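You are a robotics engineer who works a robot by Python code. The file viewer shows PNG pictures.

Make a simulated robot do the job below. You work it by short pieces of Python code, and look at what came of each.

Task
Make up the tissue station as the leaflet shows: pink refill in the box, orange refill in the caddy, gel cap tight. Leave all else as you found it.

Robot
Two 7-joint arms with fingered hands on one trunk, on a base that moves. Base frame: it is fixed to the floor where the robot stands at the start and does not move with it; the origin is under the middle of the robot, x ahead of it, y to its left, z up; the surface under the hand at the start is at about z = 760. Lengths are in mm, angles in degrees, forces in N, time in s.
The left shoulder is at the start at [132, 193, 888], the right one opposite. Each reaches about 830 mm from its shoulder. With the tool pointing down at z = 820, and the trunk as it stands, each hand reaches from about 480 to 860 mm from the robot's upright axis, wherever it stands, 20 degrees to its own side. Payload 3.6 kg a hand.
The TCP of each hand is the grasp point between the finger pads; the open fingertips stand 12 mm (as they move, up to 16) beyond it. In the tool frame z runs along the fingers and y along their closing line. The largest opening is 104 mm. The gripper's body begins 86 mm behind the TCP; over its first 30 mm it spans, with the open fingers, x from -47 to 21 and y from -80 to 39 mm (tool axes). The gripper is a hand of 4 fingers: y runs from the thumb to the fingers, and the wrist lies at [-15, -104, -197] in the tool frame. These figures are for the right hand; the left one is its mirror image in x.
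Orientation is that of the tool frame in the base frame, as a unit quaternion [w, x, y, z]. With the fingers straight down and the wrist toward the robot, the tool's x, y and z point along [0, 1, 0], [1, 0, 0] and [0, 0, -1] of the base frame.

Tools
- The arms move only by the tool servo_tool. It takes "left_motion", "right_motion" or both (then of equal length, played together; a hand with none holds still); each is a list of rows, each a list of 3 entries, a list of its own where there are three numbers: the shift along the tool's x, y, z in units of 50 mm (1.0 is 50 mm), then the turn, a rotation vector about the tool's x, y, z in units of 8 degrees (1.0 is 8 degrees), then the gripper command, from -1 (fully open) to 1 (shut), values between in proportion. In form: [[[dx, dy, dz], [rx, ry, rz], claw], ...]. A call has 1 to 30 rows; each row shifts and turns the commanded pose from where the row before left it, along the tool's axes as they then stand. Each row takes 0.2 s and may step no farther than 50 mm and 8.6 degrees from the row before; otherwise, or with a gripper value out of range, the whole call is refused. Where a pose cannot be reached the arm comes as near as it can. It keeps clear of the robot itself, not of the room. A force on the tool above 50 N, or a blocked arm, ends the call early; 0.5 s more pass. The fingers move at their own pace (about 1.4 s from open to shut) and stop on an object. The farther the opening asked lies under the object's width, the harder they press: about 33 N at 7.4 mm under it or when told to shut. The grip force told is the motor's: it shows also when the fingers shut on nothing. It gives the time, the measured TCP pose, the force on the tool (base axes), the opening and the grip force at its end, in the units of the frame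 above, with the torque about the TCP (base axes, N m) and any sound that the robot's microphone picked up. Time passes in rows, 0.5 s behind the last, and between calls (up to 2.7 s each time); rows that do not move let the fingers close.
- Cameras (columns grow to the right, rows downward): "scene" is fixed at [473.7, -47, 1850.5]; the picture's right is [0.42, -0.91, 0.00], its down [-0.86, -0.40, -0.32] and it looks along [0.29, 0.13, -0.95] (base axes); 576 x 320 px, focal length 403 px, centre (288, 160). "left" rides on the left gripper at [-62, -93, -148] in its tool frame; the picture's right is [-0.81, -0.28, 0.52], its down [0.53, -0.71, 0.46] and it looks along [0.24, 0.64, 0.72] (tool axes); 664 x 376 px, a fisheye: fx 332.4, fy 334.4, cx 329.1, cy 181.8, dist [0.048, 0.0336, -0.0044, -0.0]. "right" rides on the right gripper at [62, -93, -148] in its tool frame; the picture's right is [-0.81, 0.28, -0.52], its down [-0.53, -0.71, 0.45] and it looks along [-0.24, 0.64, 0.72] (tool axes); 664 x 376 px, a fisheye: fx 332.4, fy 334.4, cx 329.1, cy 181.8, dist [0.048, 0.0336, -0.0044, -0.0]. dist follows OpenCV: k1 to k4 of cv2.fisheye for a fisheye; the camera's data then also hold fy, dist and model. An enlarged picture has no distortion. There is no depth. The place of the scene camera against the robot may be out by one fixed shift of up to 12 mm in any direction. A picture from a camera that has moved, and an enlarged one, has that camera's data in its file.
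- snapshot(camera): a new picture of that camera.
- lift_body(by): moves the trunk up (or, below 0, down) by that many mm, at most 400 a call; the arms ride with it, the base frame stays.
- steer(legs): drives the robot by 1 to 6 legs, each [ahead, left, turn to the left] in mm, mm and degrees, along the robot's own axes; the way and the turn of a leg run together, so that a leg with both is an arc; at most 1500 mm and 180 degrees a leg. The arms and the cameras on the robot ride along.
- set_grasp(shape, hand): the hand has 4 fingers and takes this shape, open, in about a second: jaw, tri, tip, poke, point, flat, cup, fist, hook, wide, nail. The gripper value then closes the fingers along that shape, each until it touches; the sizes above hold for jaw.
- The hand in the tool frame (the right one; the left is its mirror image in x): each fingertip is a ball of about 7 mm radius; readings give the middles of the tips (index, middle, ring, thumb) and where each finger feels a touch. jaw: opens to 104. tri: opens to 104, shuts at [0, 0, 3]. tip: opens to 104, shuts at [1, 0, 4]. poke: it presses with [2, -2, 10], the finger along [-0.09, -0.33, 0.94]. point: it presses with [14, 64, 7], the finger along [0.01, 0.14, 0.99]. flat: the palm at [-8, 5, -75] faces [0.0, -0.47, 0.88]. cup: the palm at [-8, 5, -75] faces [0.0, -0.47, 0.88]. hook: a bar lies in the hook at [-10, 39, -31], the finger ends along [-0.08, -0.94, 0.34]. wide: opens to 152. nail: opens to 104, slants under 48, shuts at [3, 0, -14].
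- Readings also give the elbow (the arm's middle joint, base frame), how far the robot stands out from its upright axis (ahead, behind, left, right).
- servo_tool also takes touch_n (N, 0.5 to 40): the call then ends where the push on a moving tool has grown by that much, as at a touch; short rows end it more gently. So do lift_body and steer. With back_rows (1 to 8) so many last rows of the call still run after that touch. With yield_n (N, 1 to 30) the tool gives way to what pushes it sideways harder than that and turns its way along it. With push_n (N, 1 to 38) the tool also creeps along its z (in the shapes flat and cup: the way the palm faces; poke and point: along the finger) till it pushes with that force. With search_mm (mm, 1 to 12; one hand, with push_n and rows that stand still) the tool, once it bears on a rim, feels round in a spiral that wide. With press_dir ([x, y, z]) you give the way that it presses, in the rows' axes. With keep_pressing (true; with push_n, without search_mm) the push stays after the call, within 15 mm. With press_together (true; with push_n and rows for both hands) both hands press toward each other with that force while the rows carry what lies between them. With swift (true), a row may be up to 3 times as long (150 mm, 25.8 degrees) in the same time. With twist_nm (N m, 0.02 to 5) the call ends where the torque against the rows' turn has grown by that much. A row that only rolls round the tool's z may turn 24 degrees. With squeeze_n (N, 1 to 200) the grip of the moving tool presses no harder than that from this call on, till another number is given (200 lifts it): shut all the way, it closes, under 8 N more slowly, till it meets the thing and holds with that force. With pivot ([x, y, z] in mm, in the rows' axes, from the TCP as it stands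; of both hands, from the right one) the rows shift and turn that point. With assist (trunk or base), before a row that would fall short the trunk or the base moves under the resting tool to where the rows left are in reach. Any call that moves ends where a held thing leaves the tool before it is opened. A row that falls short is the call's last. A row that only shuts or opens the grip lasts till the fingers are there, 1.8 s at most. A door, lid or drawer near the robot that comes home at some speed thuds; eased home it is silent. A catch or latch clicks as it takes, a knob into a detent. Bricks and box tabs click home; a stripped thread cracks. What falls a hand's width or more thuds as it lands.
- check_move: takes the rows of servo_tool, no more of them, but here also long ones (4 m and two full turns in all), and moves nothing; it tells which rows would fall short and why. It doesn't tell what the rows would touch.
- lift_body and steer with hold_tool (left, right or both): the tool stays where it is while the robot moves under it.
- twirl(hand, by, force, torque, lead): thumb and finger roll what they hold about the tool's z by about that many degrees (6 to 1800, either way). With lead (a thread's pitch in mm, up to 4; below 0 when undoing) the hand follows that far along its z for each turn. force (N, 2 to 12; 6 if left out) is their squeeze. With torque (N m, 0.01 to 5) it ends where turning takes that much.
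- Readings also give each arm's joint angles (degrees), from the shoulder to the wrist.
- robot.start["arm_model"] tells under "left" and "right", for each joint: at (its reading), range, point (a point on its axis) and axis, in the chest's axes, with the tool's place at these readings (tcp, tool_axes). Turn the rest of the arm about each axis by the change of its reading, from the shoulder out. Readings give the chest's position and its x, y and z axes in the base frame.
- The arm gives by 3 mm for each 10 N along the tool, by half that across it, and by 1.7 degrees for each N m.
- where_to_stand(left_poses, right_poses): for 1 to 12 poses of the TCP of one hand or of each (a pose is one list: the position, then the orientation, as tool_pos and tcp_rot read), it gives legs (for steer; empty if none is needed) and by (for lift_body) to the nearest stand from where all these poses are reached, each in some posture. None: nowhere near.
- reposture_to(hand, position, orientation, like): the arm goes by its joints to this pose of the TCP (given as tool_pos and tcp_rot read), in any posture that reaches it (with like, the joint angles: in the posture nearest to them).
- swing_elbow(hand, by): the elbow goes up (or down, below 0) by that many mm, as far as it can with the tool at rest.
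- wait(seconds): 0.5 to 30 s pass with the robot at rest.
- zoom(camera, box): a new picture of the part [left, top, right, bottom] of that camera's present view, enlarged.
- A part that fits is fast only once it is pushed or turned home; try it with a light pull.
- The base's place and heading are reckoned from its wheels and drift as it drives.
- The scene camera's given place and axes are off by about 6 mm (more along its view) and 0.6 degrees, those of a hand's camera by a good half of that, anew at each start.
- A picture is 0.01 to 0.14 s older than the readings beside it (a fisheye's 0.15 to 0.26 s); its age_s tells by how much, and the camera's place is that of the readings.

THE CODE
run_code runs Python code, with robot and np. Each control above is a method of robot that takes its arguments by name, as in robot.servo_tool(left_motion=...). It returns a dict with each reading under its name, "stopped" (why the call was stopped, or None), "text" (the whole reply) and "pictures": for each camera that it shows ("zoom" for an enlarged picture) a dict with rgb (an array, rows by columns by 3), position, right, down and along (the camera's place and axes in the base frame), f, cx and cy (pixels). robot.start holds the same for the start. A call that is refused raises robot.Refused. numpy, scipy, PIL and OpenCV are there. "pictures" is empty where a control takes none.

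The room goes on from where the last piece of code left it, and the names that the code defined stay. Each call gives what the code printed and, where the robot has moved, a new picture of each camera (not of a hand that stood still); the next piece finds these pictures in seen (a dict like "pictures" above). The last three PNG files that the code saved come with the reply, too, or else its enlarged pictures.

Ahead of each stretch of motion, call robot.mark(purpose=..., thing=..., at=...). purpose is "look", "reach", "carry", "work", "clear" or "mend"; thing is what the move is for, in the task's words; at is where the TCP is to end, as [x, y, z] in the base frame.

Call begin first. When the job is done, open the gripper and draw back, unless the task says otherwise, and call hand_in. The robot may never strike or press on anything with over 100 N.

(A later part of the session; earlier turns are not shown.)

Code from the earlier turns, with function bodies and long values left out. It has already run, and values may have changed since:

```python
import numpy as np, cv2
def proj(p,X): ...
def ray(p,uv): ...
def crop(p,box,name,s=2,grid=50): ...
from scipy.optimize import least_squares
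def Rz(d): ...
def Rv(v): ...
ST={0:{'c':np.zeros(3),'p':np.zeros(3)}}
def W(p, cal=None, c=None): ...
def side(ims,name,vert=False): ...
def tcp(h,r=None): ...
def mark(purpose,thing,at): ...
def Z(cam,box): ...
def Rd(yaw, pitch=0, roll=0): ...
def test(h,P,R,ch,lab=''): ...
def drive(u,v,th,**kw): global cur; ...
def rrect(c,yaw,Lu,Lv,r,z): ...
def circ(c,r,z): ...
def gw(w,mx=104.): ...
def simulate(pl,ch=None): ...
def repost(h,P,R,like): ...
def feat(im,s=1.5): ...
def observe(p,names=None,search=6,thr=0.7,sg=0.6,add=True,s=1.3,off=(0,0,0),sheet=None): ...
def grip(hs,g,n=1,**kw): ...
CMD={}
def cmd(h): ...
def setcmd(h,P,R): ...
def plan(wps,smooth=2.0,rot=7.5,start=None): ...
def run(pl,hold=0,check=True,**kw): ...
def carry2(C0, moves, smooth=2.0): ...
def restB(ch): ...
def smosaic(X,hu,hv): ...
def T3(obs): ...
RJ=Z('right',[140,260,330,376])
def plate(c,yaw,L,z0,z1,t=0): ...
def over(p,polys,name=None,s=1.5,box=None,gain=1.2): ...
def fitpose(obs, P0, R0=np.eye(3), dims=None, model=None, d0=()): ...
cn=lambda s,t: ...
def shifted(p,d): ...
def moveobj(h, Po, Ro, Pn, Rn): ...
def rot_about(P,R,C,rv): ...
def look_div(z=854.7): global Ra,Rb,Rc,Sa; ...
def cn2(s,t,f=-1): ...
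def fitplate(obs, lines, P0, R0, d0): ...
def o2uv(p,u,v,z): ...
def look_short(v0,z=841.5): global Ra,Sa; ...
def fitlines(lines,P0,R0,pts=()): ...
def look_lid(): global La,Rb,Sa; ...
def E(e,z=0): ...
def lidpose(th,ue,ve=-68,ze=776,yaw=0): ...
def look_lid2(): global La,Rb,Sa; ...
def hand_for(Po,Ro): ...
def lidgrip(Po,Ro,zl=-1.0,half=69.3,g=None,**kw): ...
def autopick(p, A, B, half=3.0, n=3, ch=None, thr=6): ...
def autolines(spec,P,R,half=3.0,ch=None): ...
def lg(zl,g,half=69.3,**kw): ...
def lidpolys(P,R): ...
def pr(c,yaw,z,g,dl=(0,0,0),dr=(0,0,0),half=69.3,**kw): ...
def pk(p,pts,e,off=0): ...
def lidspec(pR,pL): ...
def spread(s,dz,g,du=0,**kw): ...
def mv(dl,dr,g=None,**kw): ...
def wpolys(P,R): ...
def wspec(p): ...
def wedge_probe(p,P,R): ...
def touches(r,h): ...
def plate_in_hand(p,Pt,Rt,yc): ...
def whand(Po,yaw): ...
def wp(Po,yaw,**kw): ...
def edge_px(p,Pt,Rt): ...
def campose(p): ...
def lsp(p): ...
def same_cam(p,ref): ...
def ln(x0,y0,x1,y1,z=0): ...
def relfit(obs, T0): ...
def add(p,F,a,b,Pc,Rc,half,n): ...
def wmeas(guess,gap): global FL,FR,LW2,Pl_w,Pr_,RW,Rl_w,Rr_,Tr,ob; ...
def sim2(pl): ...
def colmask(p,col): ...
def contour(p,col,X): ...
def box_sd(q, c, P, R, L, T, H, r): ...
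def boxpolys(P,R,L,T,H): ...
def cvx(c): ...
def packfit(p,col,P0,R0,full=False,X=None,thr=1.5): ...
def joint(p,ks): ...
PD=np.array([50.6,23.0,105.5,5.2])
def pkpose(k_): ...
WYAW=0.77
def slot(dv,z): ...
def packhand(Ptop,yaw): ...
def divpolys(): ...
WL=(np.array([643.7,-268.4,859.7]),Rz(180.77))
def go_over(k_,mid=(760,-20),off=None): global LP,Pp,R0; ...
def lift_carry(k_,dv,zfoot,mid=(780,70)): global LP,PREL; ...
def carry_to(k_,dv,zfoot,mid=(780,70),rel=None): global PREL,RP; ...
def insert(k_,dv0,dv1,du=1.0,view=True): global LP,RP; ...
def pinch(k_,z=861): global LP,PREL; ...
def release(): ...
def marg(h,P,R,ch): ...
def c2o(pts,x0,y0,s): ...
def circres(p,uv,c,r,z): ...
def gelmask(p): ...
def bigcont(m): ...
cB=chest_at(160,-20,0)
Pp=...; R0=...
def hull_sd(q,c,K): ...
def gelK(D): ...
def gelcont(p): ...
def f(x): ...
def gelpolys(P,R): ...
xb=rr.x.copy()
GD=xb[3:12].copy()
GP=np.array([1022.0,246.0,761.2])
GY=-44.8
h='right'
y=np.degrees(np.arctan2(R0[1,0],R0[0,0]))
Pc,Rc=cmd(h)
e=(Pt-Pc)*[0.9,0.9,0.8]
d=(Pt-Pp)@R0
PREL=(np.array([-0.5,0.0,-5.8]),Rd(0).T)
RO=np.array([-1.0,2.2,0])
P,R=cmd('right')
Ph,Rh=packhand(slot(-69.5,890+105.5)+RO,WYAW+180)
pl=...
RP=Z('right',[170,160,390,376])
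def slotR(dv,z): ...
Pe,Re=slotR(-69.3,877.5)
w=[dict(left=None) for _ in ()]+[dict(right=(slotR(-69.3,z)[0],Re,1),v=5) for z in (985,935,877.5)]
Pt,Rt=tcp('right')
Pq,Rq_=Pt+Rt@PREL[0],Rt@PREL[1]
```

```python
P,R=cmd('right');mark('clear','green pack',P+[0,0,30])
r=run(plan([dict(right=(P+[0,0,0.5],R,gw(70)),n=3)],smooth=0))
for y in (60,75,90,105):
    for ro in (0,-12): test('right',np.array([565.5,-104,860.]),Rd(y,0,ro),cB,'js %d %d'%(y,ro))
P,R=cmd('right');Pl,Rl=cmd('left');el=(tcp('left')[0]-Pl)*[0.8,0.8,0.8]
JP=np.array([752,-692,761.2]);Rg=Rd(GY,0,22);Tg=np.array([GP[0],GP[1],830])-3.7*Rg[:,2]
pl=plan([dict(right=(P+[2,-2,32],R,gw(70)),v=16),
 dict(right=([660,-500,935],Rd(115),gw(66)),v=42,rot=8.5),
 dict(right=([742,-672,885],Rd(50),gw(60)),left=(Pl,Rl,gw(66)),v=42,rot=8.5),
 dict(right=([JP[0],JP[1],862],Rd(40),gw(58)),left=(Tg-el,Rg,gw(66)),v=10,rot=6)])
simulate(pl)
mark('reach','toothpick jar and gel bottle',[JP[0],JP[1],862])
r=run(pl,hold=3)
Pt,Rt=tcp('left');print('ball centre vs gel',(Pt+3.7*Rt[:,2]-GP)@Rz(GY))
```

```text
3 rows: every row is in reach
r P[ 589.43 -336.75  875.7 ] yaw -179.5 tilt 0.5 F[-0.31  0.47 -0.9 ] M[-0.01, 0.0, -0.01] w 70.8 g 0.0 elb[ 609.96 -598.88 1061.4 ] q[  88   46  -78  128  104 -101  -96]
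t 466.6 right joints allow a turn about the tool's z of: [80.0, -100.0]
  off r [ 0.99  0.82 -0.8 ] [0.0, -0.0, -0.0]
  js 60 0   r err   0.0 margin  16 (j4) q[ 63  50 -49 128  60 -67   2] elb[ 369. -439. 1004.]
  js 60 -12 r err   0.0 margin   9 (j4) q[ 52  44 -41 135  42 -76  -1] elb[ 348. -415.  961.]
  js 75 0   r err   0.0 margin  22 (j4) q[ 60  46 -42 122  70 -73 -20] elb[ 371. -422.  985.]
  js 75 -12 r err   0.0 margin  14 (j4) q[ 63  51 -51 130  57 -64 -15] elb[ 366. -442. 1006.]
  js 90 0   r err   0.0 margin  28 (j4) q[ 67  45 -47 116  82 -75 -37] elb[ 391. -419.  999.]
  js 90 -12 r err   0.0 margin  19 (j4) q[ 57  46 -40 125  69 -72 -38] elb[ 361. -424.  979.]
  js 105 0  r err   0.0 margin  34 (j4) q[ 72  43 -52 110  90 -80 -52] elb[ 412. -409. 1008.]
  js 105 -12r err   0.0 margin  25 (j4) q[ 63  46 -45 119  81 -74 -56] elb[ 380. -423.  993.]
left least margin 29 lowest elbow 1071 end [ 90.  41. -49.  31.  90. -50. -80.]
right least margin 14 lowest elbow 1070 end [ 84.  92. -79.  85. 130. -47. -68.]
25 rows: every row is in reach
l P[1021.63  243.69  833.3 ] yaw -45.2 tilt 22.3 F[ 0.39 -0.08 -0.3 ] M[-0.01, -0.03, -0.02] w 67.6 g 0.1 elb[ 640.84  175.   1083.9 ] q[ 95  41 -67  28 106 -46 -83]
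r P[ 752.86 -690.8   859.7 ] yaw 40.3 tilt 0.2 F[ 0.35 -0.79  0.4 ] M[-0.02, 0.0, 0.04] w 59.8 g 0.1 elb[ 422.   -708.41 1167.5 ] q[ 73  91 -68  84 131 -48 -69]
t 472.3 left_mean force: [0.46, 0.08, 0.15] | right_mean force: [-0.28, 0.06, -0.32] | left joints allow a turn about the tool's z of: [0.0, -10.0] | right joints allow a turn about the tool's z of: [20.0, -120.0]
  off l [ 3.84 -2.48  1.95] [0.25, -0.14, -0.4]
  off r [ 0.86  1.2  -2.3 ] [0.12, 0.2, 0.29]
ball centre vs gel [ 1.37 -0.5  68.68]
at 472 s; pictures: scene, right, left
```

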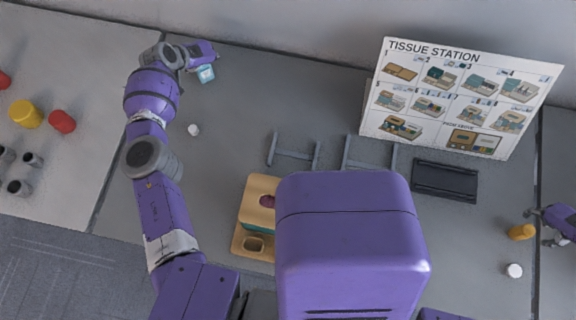

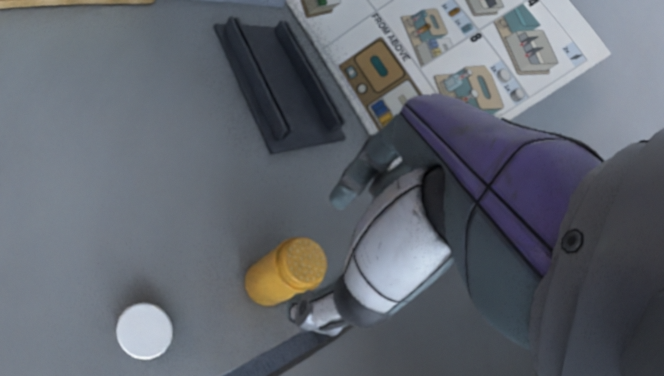

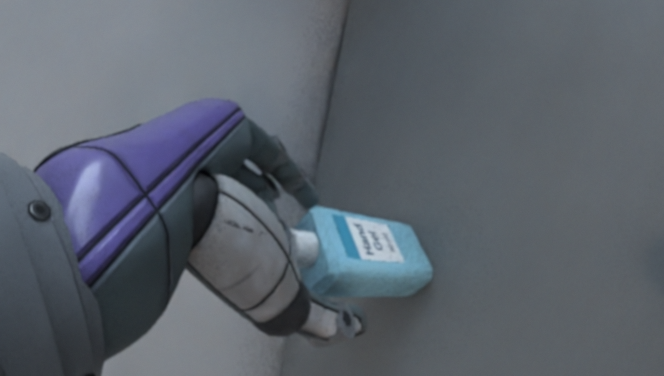

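```python
LG4=Z('left',[280,170,450,340]);RJ2=Z('right',[228,215,348,335]);RC2=Z('right',[105,292,185,372])
def gelfit(p,P0,R0,full=False,thr=0.125):
    q=W(p);m=cv2.morphologyEx((gelmask(p)>thr).astype('uint8'),cv2.MORPH_OPEN,np.ones((5,5)));n,lab=cv2.connectedComponents(m)
    uv=proj(q,P0+R0@[0,0,8]).round().astype(int);l=lab[uv[1],uv[0]];c=cvx(bigcont(lab==l))[::2];K=gelK(GD);o=np.array([0,0,70.])
    def pose(x):
        if full: R=Rv(x[3:6])@R0;return P0+R0@o+x[:3]-R@o,R
        return P0+[x[0],x[1],0],Rz(x[2])@R0
    x=np.zeros(6 if full else 3)
    for sc in (1.5,0.3):
        r=least_squares(lambda x:np.concatenate([hull_sd(q,c,K@pose(x)[1].T+pose(x)[0]),0.05*x]),x,loss='cauchy',f_scale=sc);x=r.x
    print('gel shift',x,'inl',np.mean(np.abs(r.fun)<0.4).round(2));return pose(x)
Pg,Rg_=gelfit(LG4,GP,Rz(GY));Pt,Rt=tcp('left');print('ball centre vs gel',(Pt+3.7*Rt[:,2]-Pg)@Rg_)
over(LG4,gelpolys(Pg,Rg_),'a.png',s=1.3);crop(RJ2,[0,0,664,664],'b.png',s=1.6);crop(RC2,[0,0,664,664],'c.png',s=1.3)
```

```text
gel shift [0. 0. 0.] inl 1.0
ball centre vs gel [ 1.37 -0.5  68.68]
at 472 s; pictures: a.png, b.png, c.png
```

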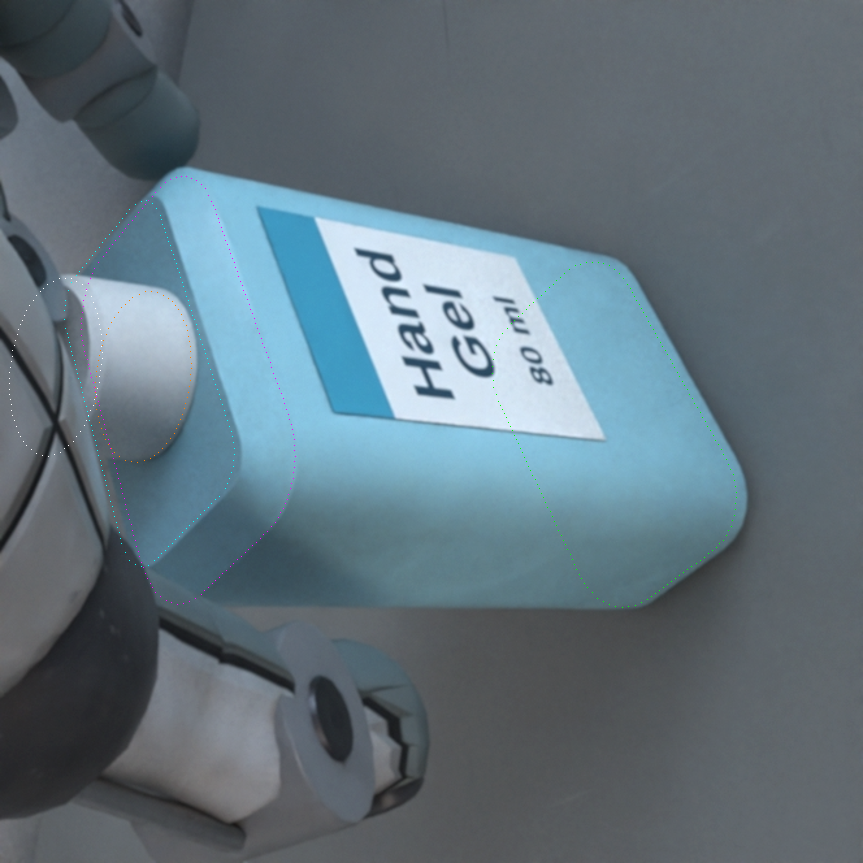

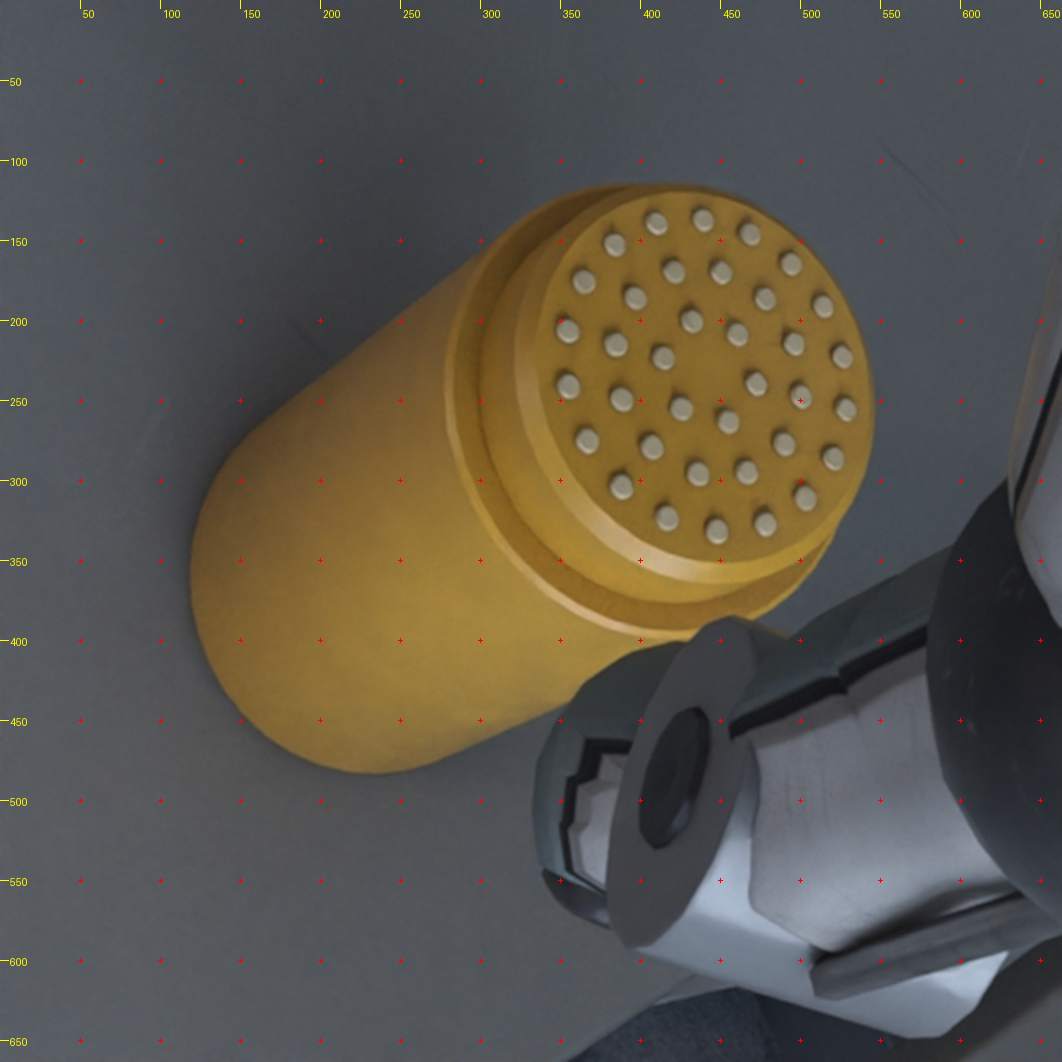

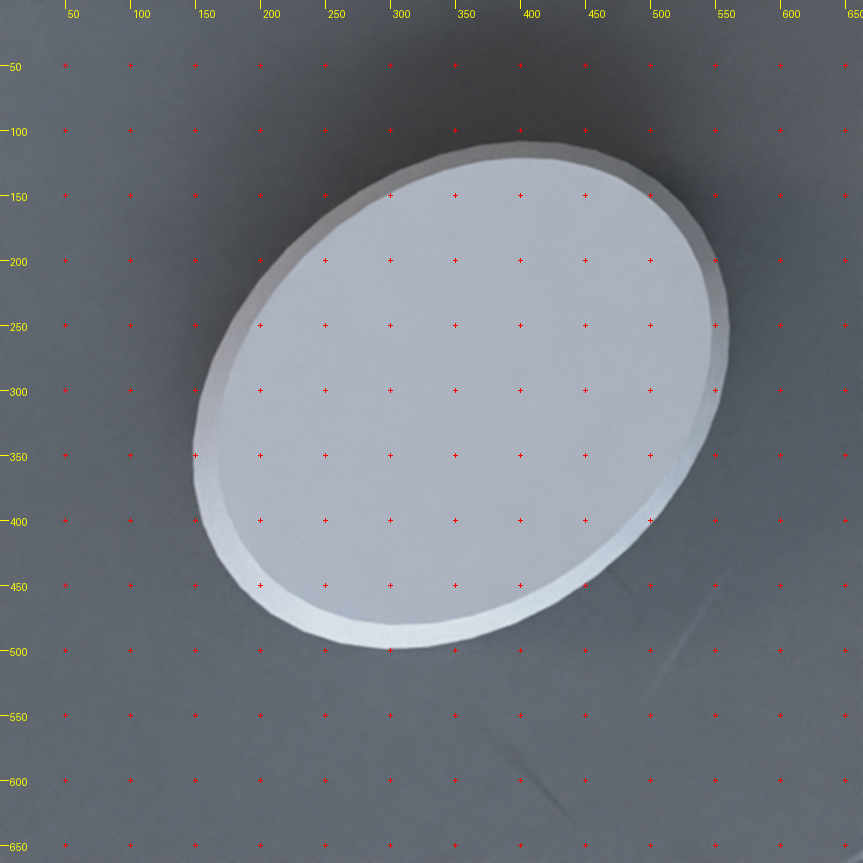

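```python
j=[c2o(x,0,0,1.6) for x in ([(536,390),(560,470),(620,535),(720,562),(680,193),(590,230),(800,228),(874,400)],[(516,360),(545,475),(620,555),(720,583)],[(480,370),(510,500),(590,580),(680,602)],[(445,390),(480,530),(560,605),(660,638),(560,198),(490,250)],[(190,570),(230,700),(300,757),(380,773),(215,470)])]
def jarK(D):
    rb,Hs,rn,Ht,c=D;return np.vstack([circ([0,0],rb,1.0),circ([0,0],rb,Hs-0.8),circ([0,0],rn,Ht-c),circ([0,0],rn-c,Ht)])
jc=cvx(bigcont(cv2.morphologyEx((colmask(RJ2,'yellow')>-0.05).astype('uint8'),cv2.MORPH_OPEN,np.ones((5,5)))))[::3];print(len(jc))
jc0=cvx(bigcont(cv2.morphologyEx((colmask(RJ,'yellow')>-0.05).astype('uint8'),cv2.MORPH_OPEN,np.ones((3,3)))))[::2]
def f(x):
    c=x[:2];rb,Hs,rn,Ht,ch_=x[2:7];z=761.5
    return np.concatenate([circres(RJ2,j[0],c,rn-ch_,z+Ht),circres(RJ2,j[1],c,rn,z+Ht-ch_),circres(RJ2,j[2],c,rn,z+Hs),circres(RJ2,j[3],c,rb,z+Hs-0.8),circres(RJ2,j[4],c,rb,z+1),0.3*hull_sd(W(RJ2),jc,jarK(x[2:7])+[c[0],c[1],z])])
r=least_squares(f,[752,-692,17,66,14.5,74,1.2],loss='soft_l1',f_scale=0.3);print(r.x,np.abs(r.fun).mean());JD=r.x[2:7].copy();JP=np.array([r.x[0],r.x[1],761.5])
def jarpolys(P,R): 
    rb,Hs,rn,Ht,c=JD;return [circ([0,0],a,b)@R.T+P for a,b in ((rb,1),(rb,Hs-.8),(rn,Hs),(rn-c,Ht))]
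side([over(RJ2,jarpolys(JP,np.eye(3)),s=1.2),over(RJ,jarpolys(JP,np.eye(3)),s=1.2)],'a.png')
cc=[c2o(x,0,0,1.3) for x in ([(217,445),(400,625),(711,335),(535,157),(260,325),(390,194),(600,555),(670,225),(260,570)],[(193,455),(400,649),(729,335),(535,141),(260,281),(650,520),(240,585)])]
for zt in (772,775,778):
    def f(x): return np.concatenate([circres(RC2,cc[0],x[:2],x[2],zt),circres(RC2,cc[1],x[:2],x[3],zt-(x[3]-x[2]))])
    r=least_squares(f,[652,-692,16,18]);print(zt,r.x,np.abs(r.fun).mean())
print(np.percentile(gelmask(LG4)[300:400,300:500],[5,50,95]),np.percentile(gelmask(LG4)[550:650,400:600],[5,50,95]))
```

```text
321
[ 756.01 -693.54   18.16   62.51   15.62   70.2     0.97] 0.033963641225641134
772 [ 656.75 -692.39   16.84   18.35] 0.13104939919872427
775 [ 656.6  -692.54   16.63   18.12] 0.12939943807251364
778 [ 656.45 -692.7    16.41   17.88] 0.12774947658593883
[0.04 0.13 0.15] [0.01 0.03 0.04]
at 472 s; pictures: a.png
```

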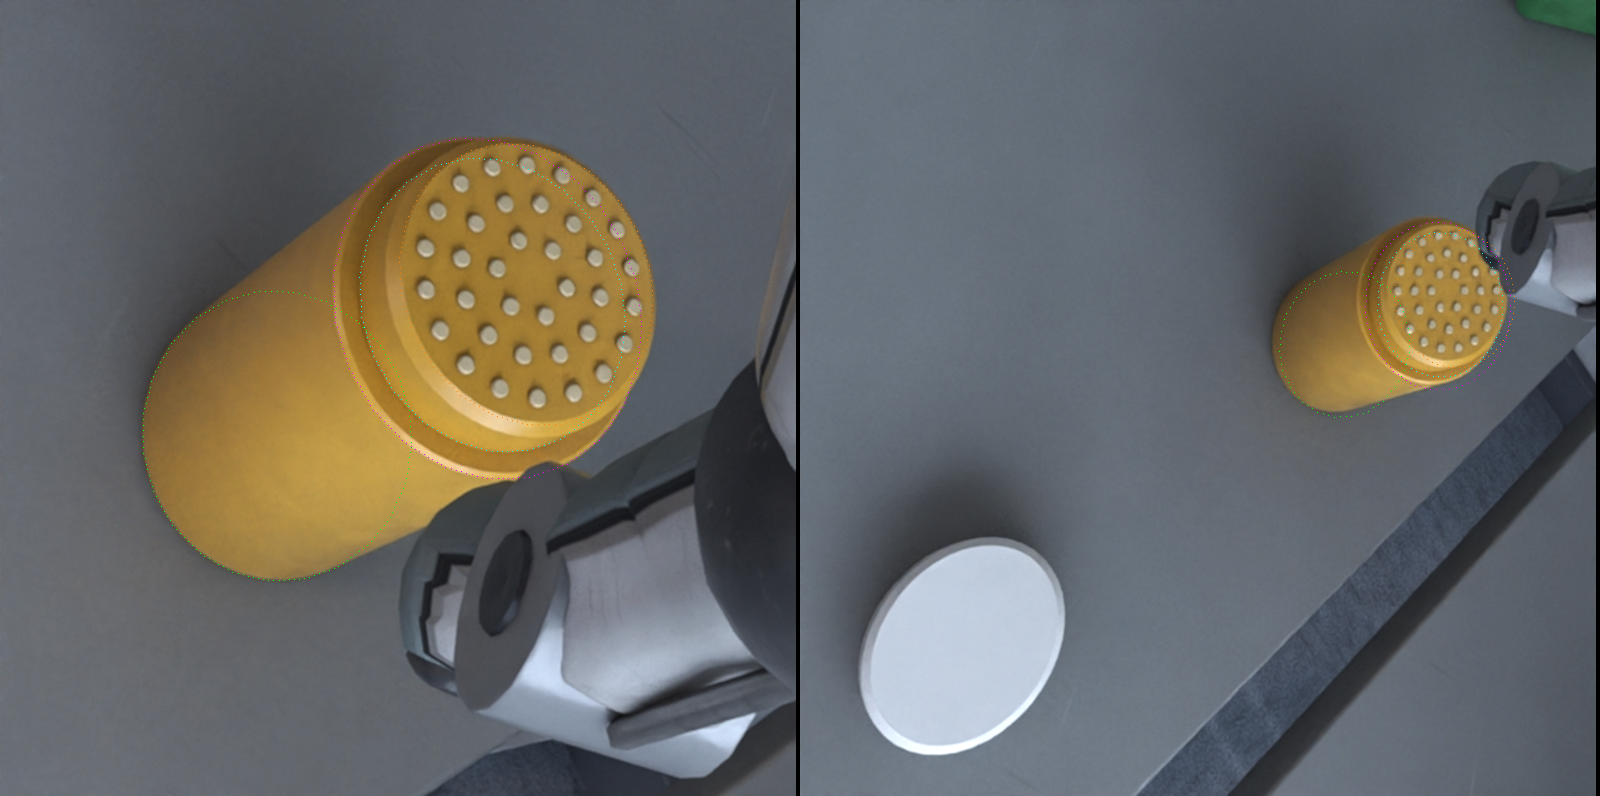

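```python
JP=np.array([754.8,-694.2,761.5]);JC=np.array([655.5,-693,761.5])
Pt,Rt=tcp('right');Pc,Rc=cmd('right');e=(Pt-Pc)*[0.6,0.6,0]+[0,0,1.5]
mark('reach','toothpick jar',[JP[0],JP[1],819])
r=run(plan([dict(right=(np.array([JP[0],JP[1],819])-e,Rd(40),gw(58)),v=10)]),hold=1)
Pt,Rt=tcp('right');d=Rt.T@(JP-Pt);print('jar foot in tool',d)
if abs(d[0])<2.5 and abs(d[1])<5:
    r=grip(['left','right'],1,1,squeeze_n=10)
    Pt,Rt=tcp('right');JREL=(Rt.T@(JP-Pt),Rt.T);Pt,Rt=tcp('left');GREL=(Rt.T@(GP-Pt),Rt.T@Rz(GY))
    tl,tr=touches(r,'left'),touches(r,'right')
    if tl and tr and tl[0] and tl[3] and tr[0] and tr[3]:
        P,R=cmd('right');Pl,Rl=cmd('left');mark('carry','gel bottle and toothpick jar',Pl+[0,0,30])
        r=run(plan([dict(right=(P+[0,0,30],R,1),left=(Pl+[-4,-2,30],Rl,1),v=10)]),hold=3)
```

```text
7 rows: every row is in reach
r P[ 753.95 -694.4   813.9 ] yaw 40.3 tilt 0.2 F[-0.08 -0.39  0.7 ] M[-0.0, -0.01, 0.02] w 59.8 g 0.1 elb[ 438.25 -703.39 1146.7 ] q[ 70  87 -70  79 135 -44 -76]
t 474.2 right joints allow a turn about the tool's z of: [20.0, -120.0]
  off r [-0.33  0.52 -3.6 ] [0.12, 0.2, 0.29]
jar foot in tool [-0.59  0.84 52.4 ]
l P[1021.57  243.9   833.3 ] yaw -45.2 tilt 22.3 F[ 0.39 -0.08  0.  ] M[0.01, -0.03, 0.0] w 39.3 g 9.4 elb[ 640.84  175.   1083.9 ] q[ 95  41 -67  28 106 -46 -83]
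r P[ 754.05 -694.42  814.3 ] yaw 40.3 tilt 0.2 F[ 1.08  0.29 -0.4 ] M[0.0, 0.0, 0.02] w 30.4 g 10.2 elb[ 438.25 -703.39 1146.7 ] q[ 70  87 -70  79 135 -44 -76]
t 476.1 left_mean force: [-0.17, -0.27, -0.22] | left_touch: [[0.0, 21.5, 3.8], -, -, [0.6, -25.5, 3.1]] | right_mean force: [-0.03, 0.15, -0.09] | right_touch: [[1.7, 14.6, 3.6], -, -, [1.7, -20.3, 3.4]] | left joints allow a turn about the tool's z of: [0.0, -10.0] | right joints allow a turn about the tool's z of: [20.0, -120.0]
  tips [[0.1, 25.7, 3.9], [8.8, -4.2, -51.1], [24.9, -7.4, -59.8], [0.1, -29.7, 3.1]]
  tips [[0.8, 20.2, 3.3], [-9.9, -4.3, -51.9], [-24.9, -6.4, -60.5], [0.1, -26.2, 3.5]]
6 rows: every row is in reach
l P[1017.99  241.37  863.8 ] yaw -45.2 tilt 22.3 F[-0.77 -0.25 -1.1 ] M[-0.01, -0.02, 0.05] w 39.2 g 10.0 elb[ 623.7   198.34 1097.1 ] q[ 96  47 -69  39 102 -46 -74]
r P[ 753.17 -694.24  845.3 ] yaw 40.3 tilt 0.2 F[-0.49 -0.41 -0.7 ] M[-0.02, 0.05, -0.02] w 30.3 g 9.3 elb[ 428.89 -703.2  1160.1 ] q[ 72  90 -68  82 132 -47 -71]
t 478.1 left_mean force: [0.08, -0.03, -0.8] | left_touch: [[0.3, 21.2, 4.3], -, -, [0.2, -25.6, 2.2]] | right_mean force: [-0.02, -0.38, -0.02] | right_touch: [[1.3, 14.4, 4.4], -, -, [0.8, -20.3, 3.1]] | left joints allow a turn about the tool's z of: [10.0, -20.0] | right joints allow a turn about the tool's z of: [20.0, -120.0]
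  off l [ 4.2  -2.79  2.45] [0.25, -0.14, -0.4]
  off r [-1.11  0.68 -2.2 ] [0.12, 0.2, 0.29]
at 478 s; pictures: scene, right, left
```

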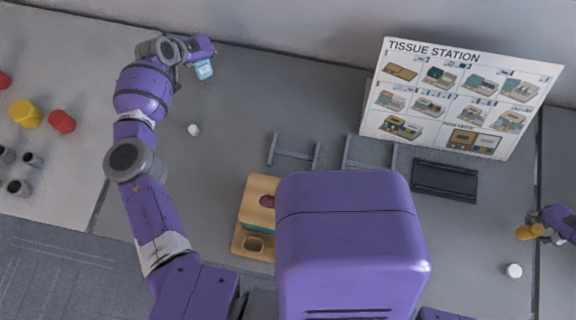

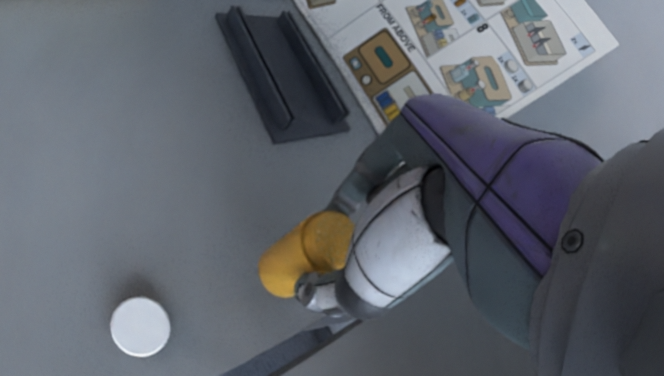

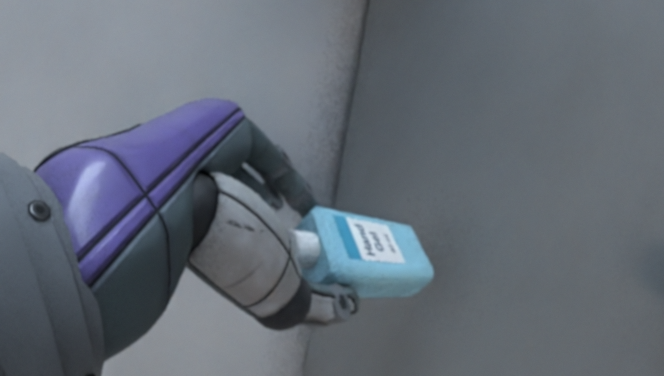

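```python
mark('carry','gel bottle and toothpick jar',tcp('left')[0]+[-171,180,0])
r=drive(160,-20,0)
print(touches(r,'left'),touches(r,'right'))
print(ST)
```

```text
l P[846.45 427.2  863.6 ] yaw -45.0 tilt 22.3 F[-0.45 -0.21 -0.6 ] M[0.0, 0.0, 0.0] w 39.2 g 10.2 elb[ 453.37  383.11 1096.8 ] q[ 96  47 -69  39 102 -46 -74]
r P[ 588.27 -511.41  845.5 ] yaw 40.5 tilt 0.3 F[-0.51 -0.51  0.3 ] M[0.03, 0.0, 0.0] w 30.0 g 10.6 elb[ 265.1  -522.43 1159.7 ] q[ 72  90 -68  82 132 -47 -71]
t 480.7 left_touch: [[0.1, 22.2, 3.7], -, -, [-0.2, -24.6, 3.0]] | right_touch: [[0.9, 15.1, 3.8], -, -, [1.4, -20.1, 3.0]]
robot [162.47 -17.95   0.26] chest [215.8, 27.1, 1182.1] out [718.0, 260.0, 547.0, 650.0]
[[0.1, 22.2, 3.7], None, None, [-0.2, -24.6, 3.0]] [[0.9, 15.1, 3.8], None, None, [1.4, -20.1, 3.0]]
{0: {'c': array([0., 0., 0.]), 'p': array([0., 0., 0.])}, 1: {'p': array([ 214.07, -199.16,    0.  ]), 'c': array([-4.12,  2.29,  0.08])}, 2: {'p': array([180.78, -51.31,   0.  ]), 'c': array([-2.65, -0.34,  0.43])}, 3: {'p': array([ 189.66, -243.76,    0.  ]), 'c': array([0.91, 1.11, 0.5 ])}, 4: {'p': array([ 330.96, -202.33,    0.  ]), 'c': array([-0.49,  1.73,  0.36])}, 5: {'p': array([164.11, -18.63,   0.  ]), 'c': array([-1.64,  0.68,  0.36])}}
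at 481 s; pictures: scene, right, left
```

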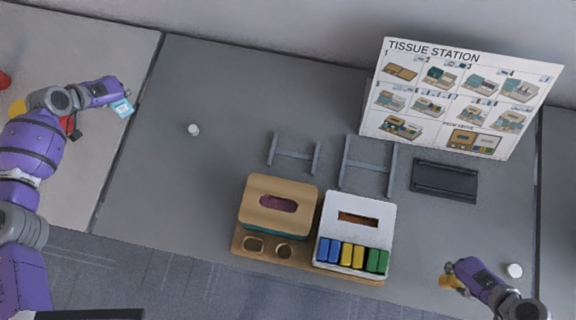

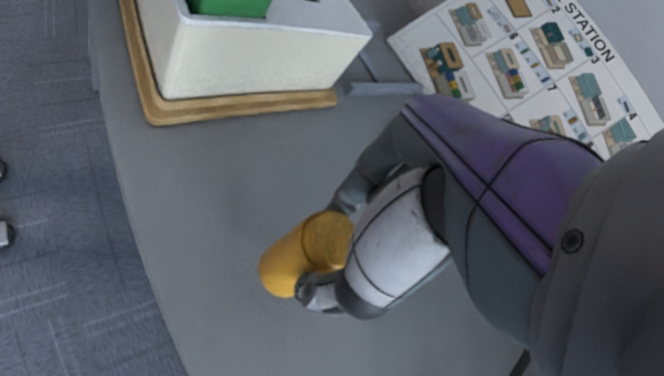

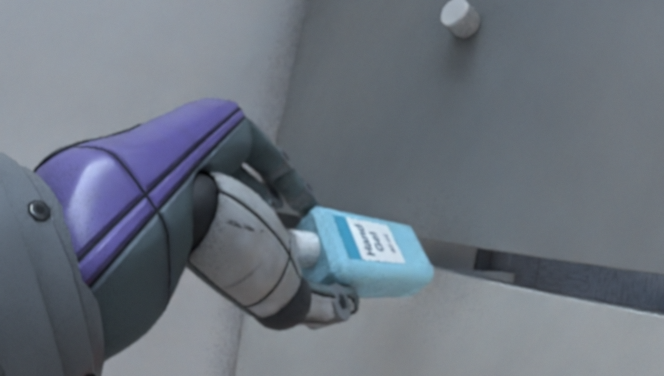

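```python
SS=Z('scene',[228,222,308,266]);ST_=Z('scene',[215,160,415,290])
GS=np.array([564.5,-20.]);JS=np.array([565.5,-104.])
def sockpolys(): return [rrect(GS,0,31,47,8,789),circ(JS,18.5,789),rrect(GS,0,31,47,8,768.6),circ(JS,18.5,768.6)]
side([over(SS,sockpolys(),s=2,gain=1.3),over(ST_,[],s=2,gain=1.2)],'a.png',vert=True)
LG5=Z('left',[280,170,450,340]);RJ3=Z('right',[240,190,370,320])
Pt,Rt=tcp('left');Pg,Rg_=Pt+Rt@GREL[0],Rt@GREL[1]
Pt2,Rt2=tcp('right');Pj,Rj=Pt2+Rt2@JREL[0],Rt2@JREL[1]
side([over(LG5,gelpolys(Pg,Rg_),s=1.3),over(RJ3,jarpolys(Pj,Rj),s=1.3)],'b.png')
```

```text
at 481 s; pictures: a.png, b.png
```

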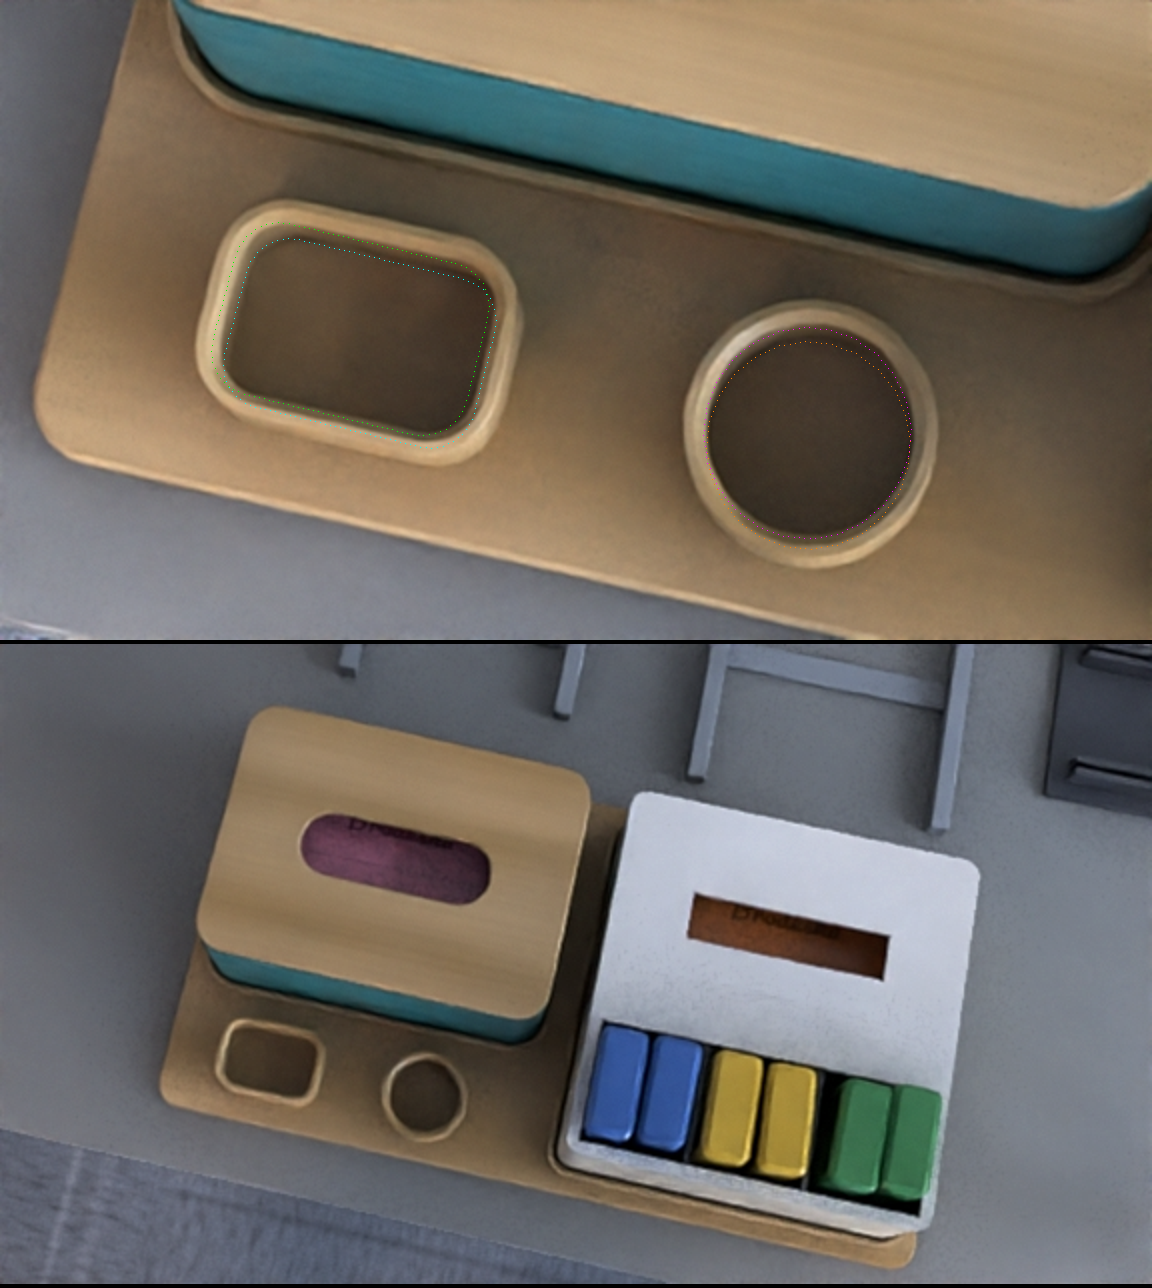

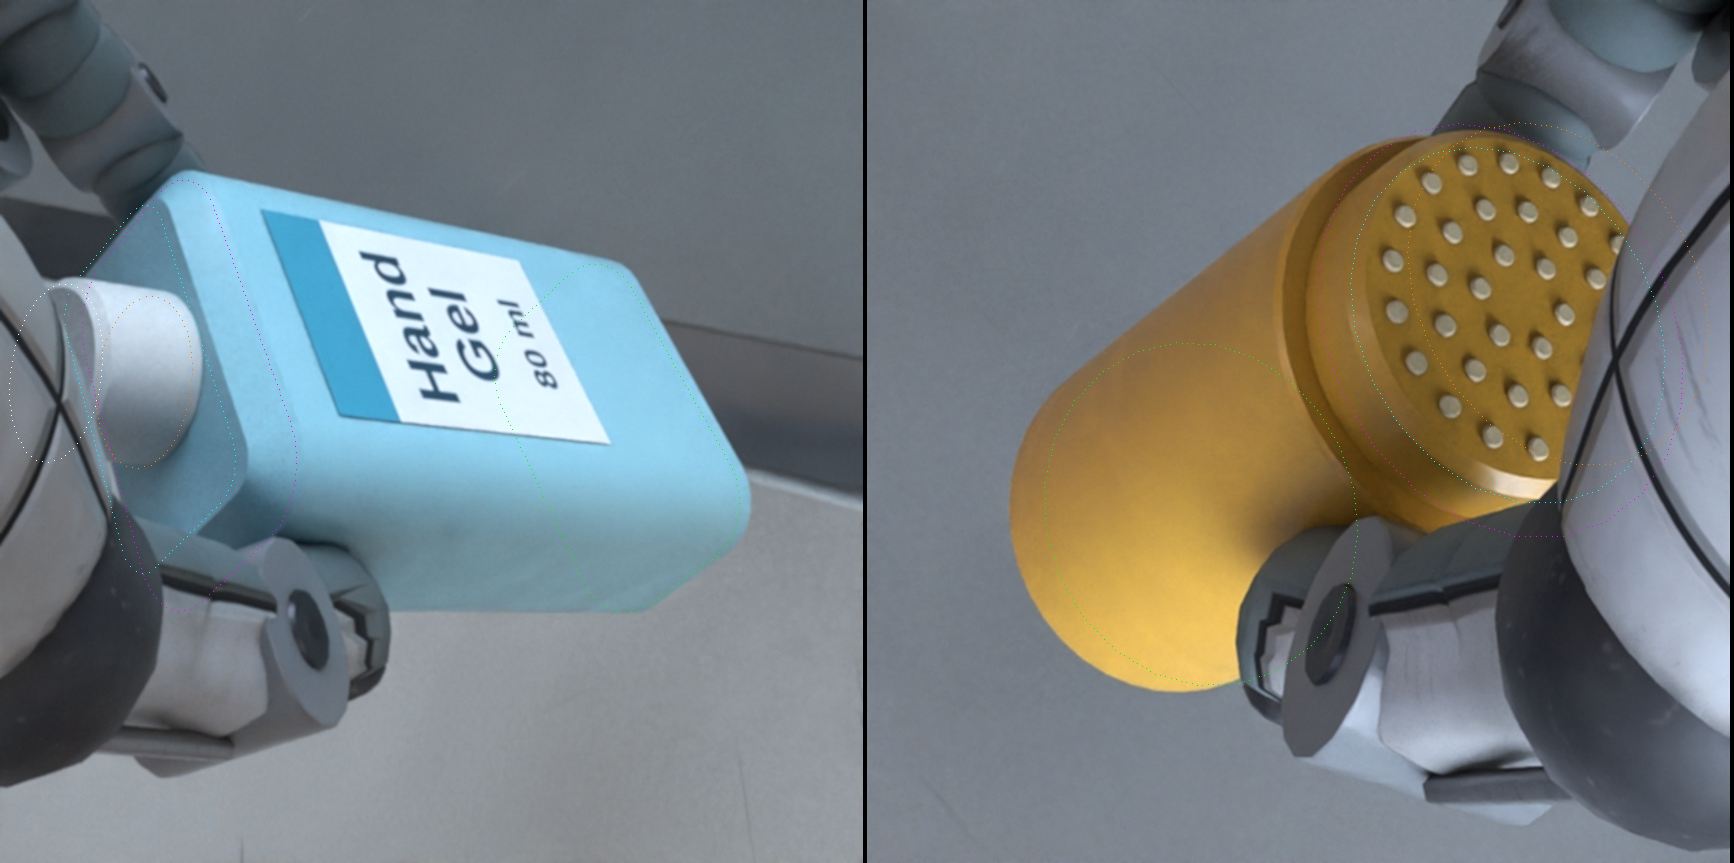

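```python
def circres3(p,uv,C,n,r):
    q=W(p);o=np.asarray(q['position']);out=[]
    for x in uv:
        d=ray(q,x);X=o+d*((C-o)@n)/(d@n);out.append(np.linalg.norm(X-C)-r)
    return np.array(out)
j3=[c2o([(x-867,y) for x,y in a],0,0,1.3) for a in ([(1366,290),(1400,400),(1460,462),(1530,480),(1400,165),(1475,133),(1560,155)],[(1340,280),(1370,400),(1440,470),(1530,498)],[(1306,290),(1335,410),(1400,490)],[(1275,300),(1300,410),(1320,185)],[(1010,510),(1060,630),(1170,692),(1050,400)])]
jc3=cvx(bigcont(cv2.morphologyEx((colmask(RJ3,'yellow')>-0.05).astype('uint8'),cv2.MORPH_OPEN,np.ones((5,5)))))[::3]
rb,Hs,rn,Ht,ch_=JD
def f(x):
    R=Rv([x[3],x[4],0])@Rj;P=Pj+x[:3]+(Rj-R)@[0,0,50];n=R[:,2]
    return np.concatenate([circres3(RJ3,u,P+n*z,n,r_) for u,r_,z in zip(j3,(rn-ch_,rn,rn,rb,rb),(Ht,Ht-ch_,Hs,Hs-.8,1))]+[0.3*hull_sd(W(RJ3),jc3,jarK(JD)@R.T+P)])
r=least_squares(f,np.zeros(5)+0.01,loss='cauchy',f_scale=0.3);x=r.x;Rj2=Rv([x[3],x[4],0])@Rj;Pj2=Pj+x[:3]+(Rj-Rj2)@[0,0,50]
print(x,np.median(np.abs(r.fun)),'foot in tool',Rt2.T@(Pj2-Pt2),'top in tool',Rt2.T@(Pj2+Rj2[:,2]*Ht-Pt2))
def gelfit(p,P0,R0,full=False,thr=0.085):
    q=W(p);m=cv2.morphologyEx((gelmask(p)>thr).astype('uint8'),cv2.MORPH_OPEN,np.ones((5,5)));n,lab=cv2.connectedComponents(m)
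    uv=proj(q,P0+R0@[0,-14,10]).round().astype(int);l=lab[uv[1],uv[0]];c=cvx(bigcont(lab==l))[::2];K=gelK(GD);o=np.array([0,0,70.])
    def pose(x):
        if full: R=Rv(x[3:6])@R0;return P0+R0@o+x[:3]-R@o,R
        return P0+[x[0],x[1],0],Rz(x[2])@R0
    x=np.zeros(6 if full else 3)+0.01
    for sc in (1.0,0.3):
        r=least_squares(lambda x:np.concatenate([hull_sd(q,c,K@pose(x)[1].T+pose(x)[0]),0.1*x]),x,loss='cauchy',f_scale=sc,diff_step=None,x_scale=1.0,jac='3-point');x=r.x
    print('gel shift',x,'n',len(c),'inl',np.mean(np.abs(r.fun)<0.4).round(2));return pose(x)
Pg2,Rg2=gelfit(LG5,Pg,Rg_,True)
print('gel foot in tool',Rt.T@(Pg2-Pt),GREL[0])
side([over(LG5,gelpolys(Pg2,Rg2),s=1.2),over(RJ3,jarpolys(Pj2,Rj2),s=1.2)],'b.png')
```

```text
[-2.92  0.57 -2.29  0.35 -0.43] 0.021963739552998435 foot in tool [ 1.8  -0.57 55.1 ] top in tool [  2.08  -1.34 -15.1 ]
gel shift [-14.9   -8.    11.42   5.08  -5.61   0.45] n 290 inl 0.71
gel foot in tool [-27.58  -5.55  53.62] [-25.69  -1.09  67.39]
at 481 s; pictures: b.png
```

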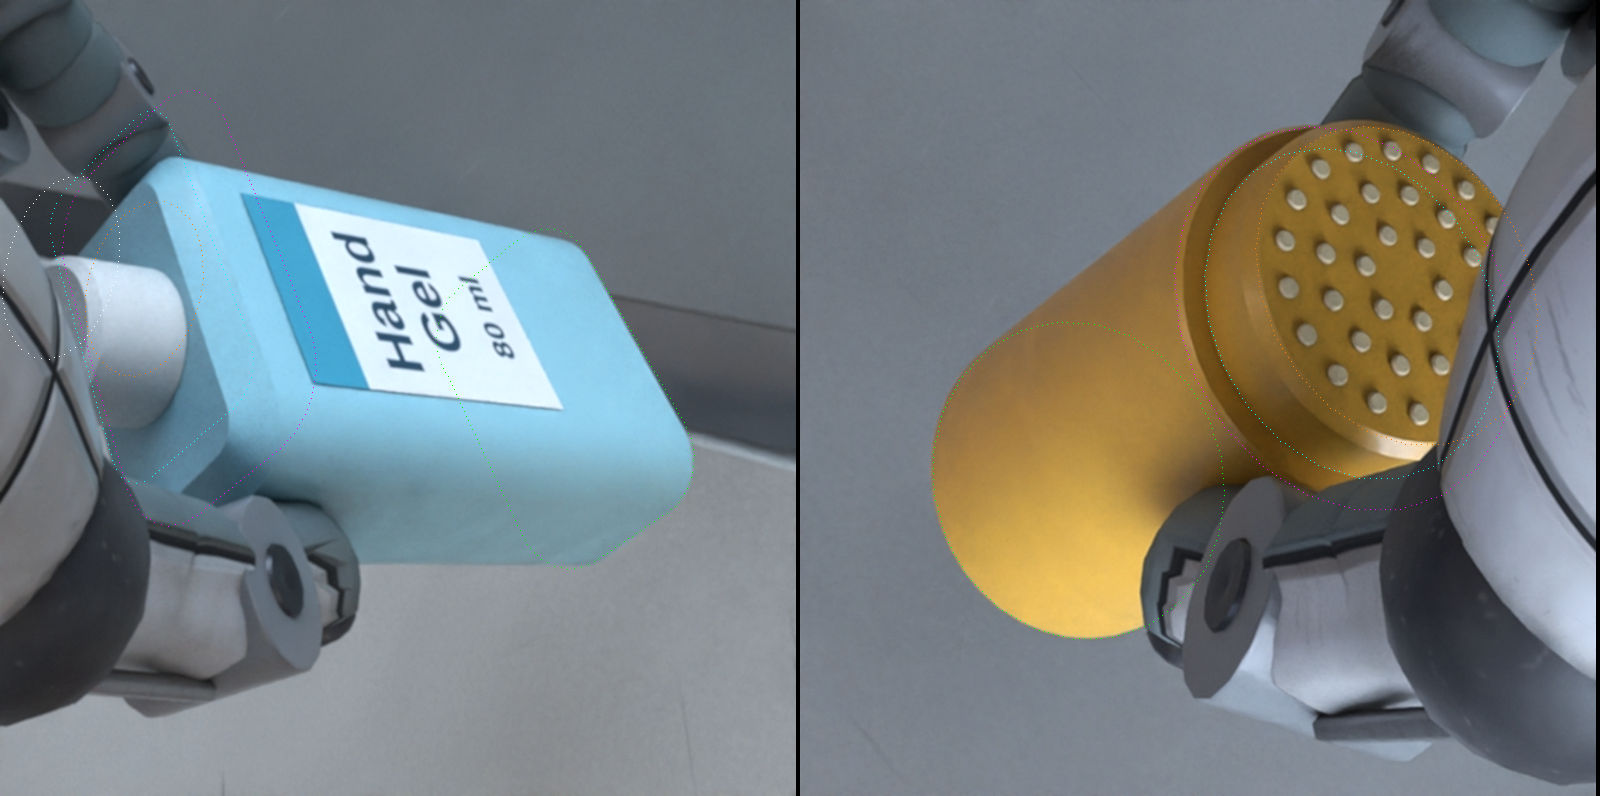

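```python
JREL=(np.array([1.8,-0.8,55.1]),Rd(0).T)
def jarhand(Pf,yaw): R=Rd(yaw);return np.asarray(Pf,float)-R@JREL[0],R
def gelhand(Pf,yaw): R=Rz(yaw)@GREL[1].T;return np.asarray(Pf,float)-R@GREL[0],R
CMD.pop('left',None);CMD.pop('right',None)
P,R=cmd('right');Pl,Rl=cmd('left');Ph,Rh=jarhand([JS[0],JS[1],799],90);Pw,Rw=gelhand([575,135,803],-85)
mark('carry','toothpick jar',Ph)
pl=plan([dict(right=([585,-440,950],Rd(52),1),left=(*gelhand([790,365,803],-54),1),v=30,rot=6),
 dict(right=([574,-150,955],Rd(86),1),left=(*gelhand([600,165,803],-81),1),v=36,rot=6),
 dict(right=([Ph[0],Ph[1],925],Rh,1),left=(Pw,Rw,1),v=22,rot=6),dict(right=(Ph,Rh,1),v=16)])
simulate(pl)
for P_,R_,g_ in pl['right'][3:20]: print((P_+R_@JREL[0]).round(),end=' ')
r=run(pl,hold=3)
Pt,Rt=tcp('right');Pj,Rj=Pt+Rt@JREL[0],Rt@JREL[1];print('foot',Pj)
RP=Z('right',[210,220,330,340]);over(RP,jarpolys(Pj,Rj)[:2]+[circ(JS,19.2,789),circ(JS,23,789)],'a.png',s=1.5,gain=1.3)
```

```text
left least margin 12 lowest elbow 1095 end [ 76.  72. -68. 132.  69. -43. -34.]
right least margin 24 lowest elbow 1049 end [ 79.  52. -66. 116.  87. -62. -37.]
[ 585. -479.  837.] [ 584. -462.  861.] [ 583. -444.  882.] [ 582. -418.  894.] [ 581. -384.  896.] [ 580. -350.  896.] [ 578. -315.  897.] [ 577. -280.  898.] [ 576. -246.  898.] [ 574. -211.  899.] [ 573. -177.  899.] [ 571. -149.  895.] [ 569. -128.  886.] [ 567. -113.  874.] [ 566. -105.  860.] [ 566. -104.  845.] [ 566. -104.  829.] 22 rows: every row is in reach
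l P[573.3 134.6 874.4] yaw -85.3 tilt 22.2 F[-0.82 -0.03 -0.6 ] M[-0.04, -0.02, 0.02] w 39.0 g 10.7 elb[ 336.19  464.01 1111.5 ] q[ 85  72 -78 132  69 -40 -33]
r P[ 566.21 -102.04  854.5 ] yaw 90.0 tilt 0.3 F[ 0.59 -0.12 -0.2 ] M[-0.04, 0.01, 0.03] w 28.7 g 10.1 elb[ 408.53 -438.75 1049.5 ] q[ 80  52 -66 116  87 -61 -36]
t 485.8 left_mean force: [0.12, 0.29, -1.22] | left_touch: [[0.1, 21.4, 3.9], -, -, [0.2, -24.3, 2.6]] | right_mean force: [-0.06, -0.02, -0.37] | right_touch: [[1.5, 16.3, 3.9], -, -, [1.6, -20.6, 2.4]] | left joints allow a turn about the tool's z of: [230.0, -50.0] | right joints allow a turn about the tool's z of: [110.0, -170.0]
  off l [-0.02  0.92 -0.7 ] [-0.0, 0.13, 0.08]
  off r [-1.09  1.16  0.4 ] [0.2, -0.25, -0.05]
foot [ 564.65 -102.64  799.39]
at 486 s; pictures: scene, right, left, a.png
```

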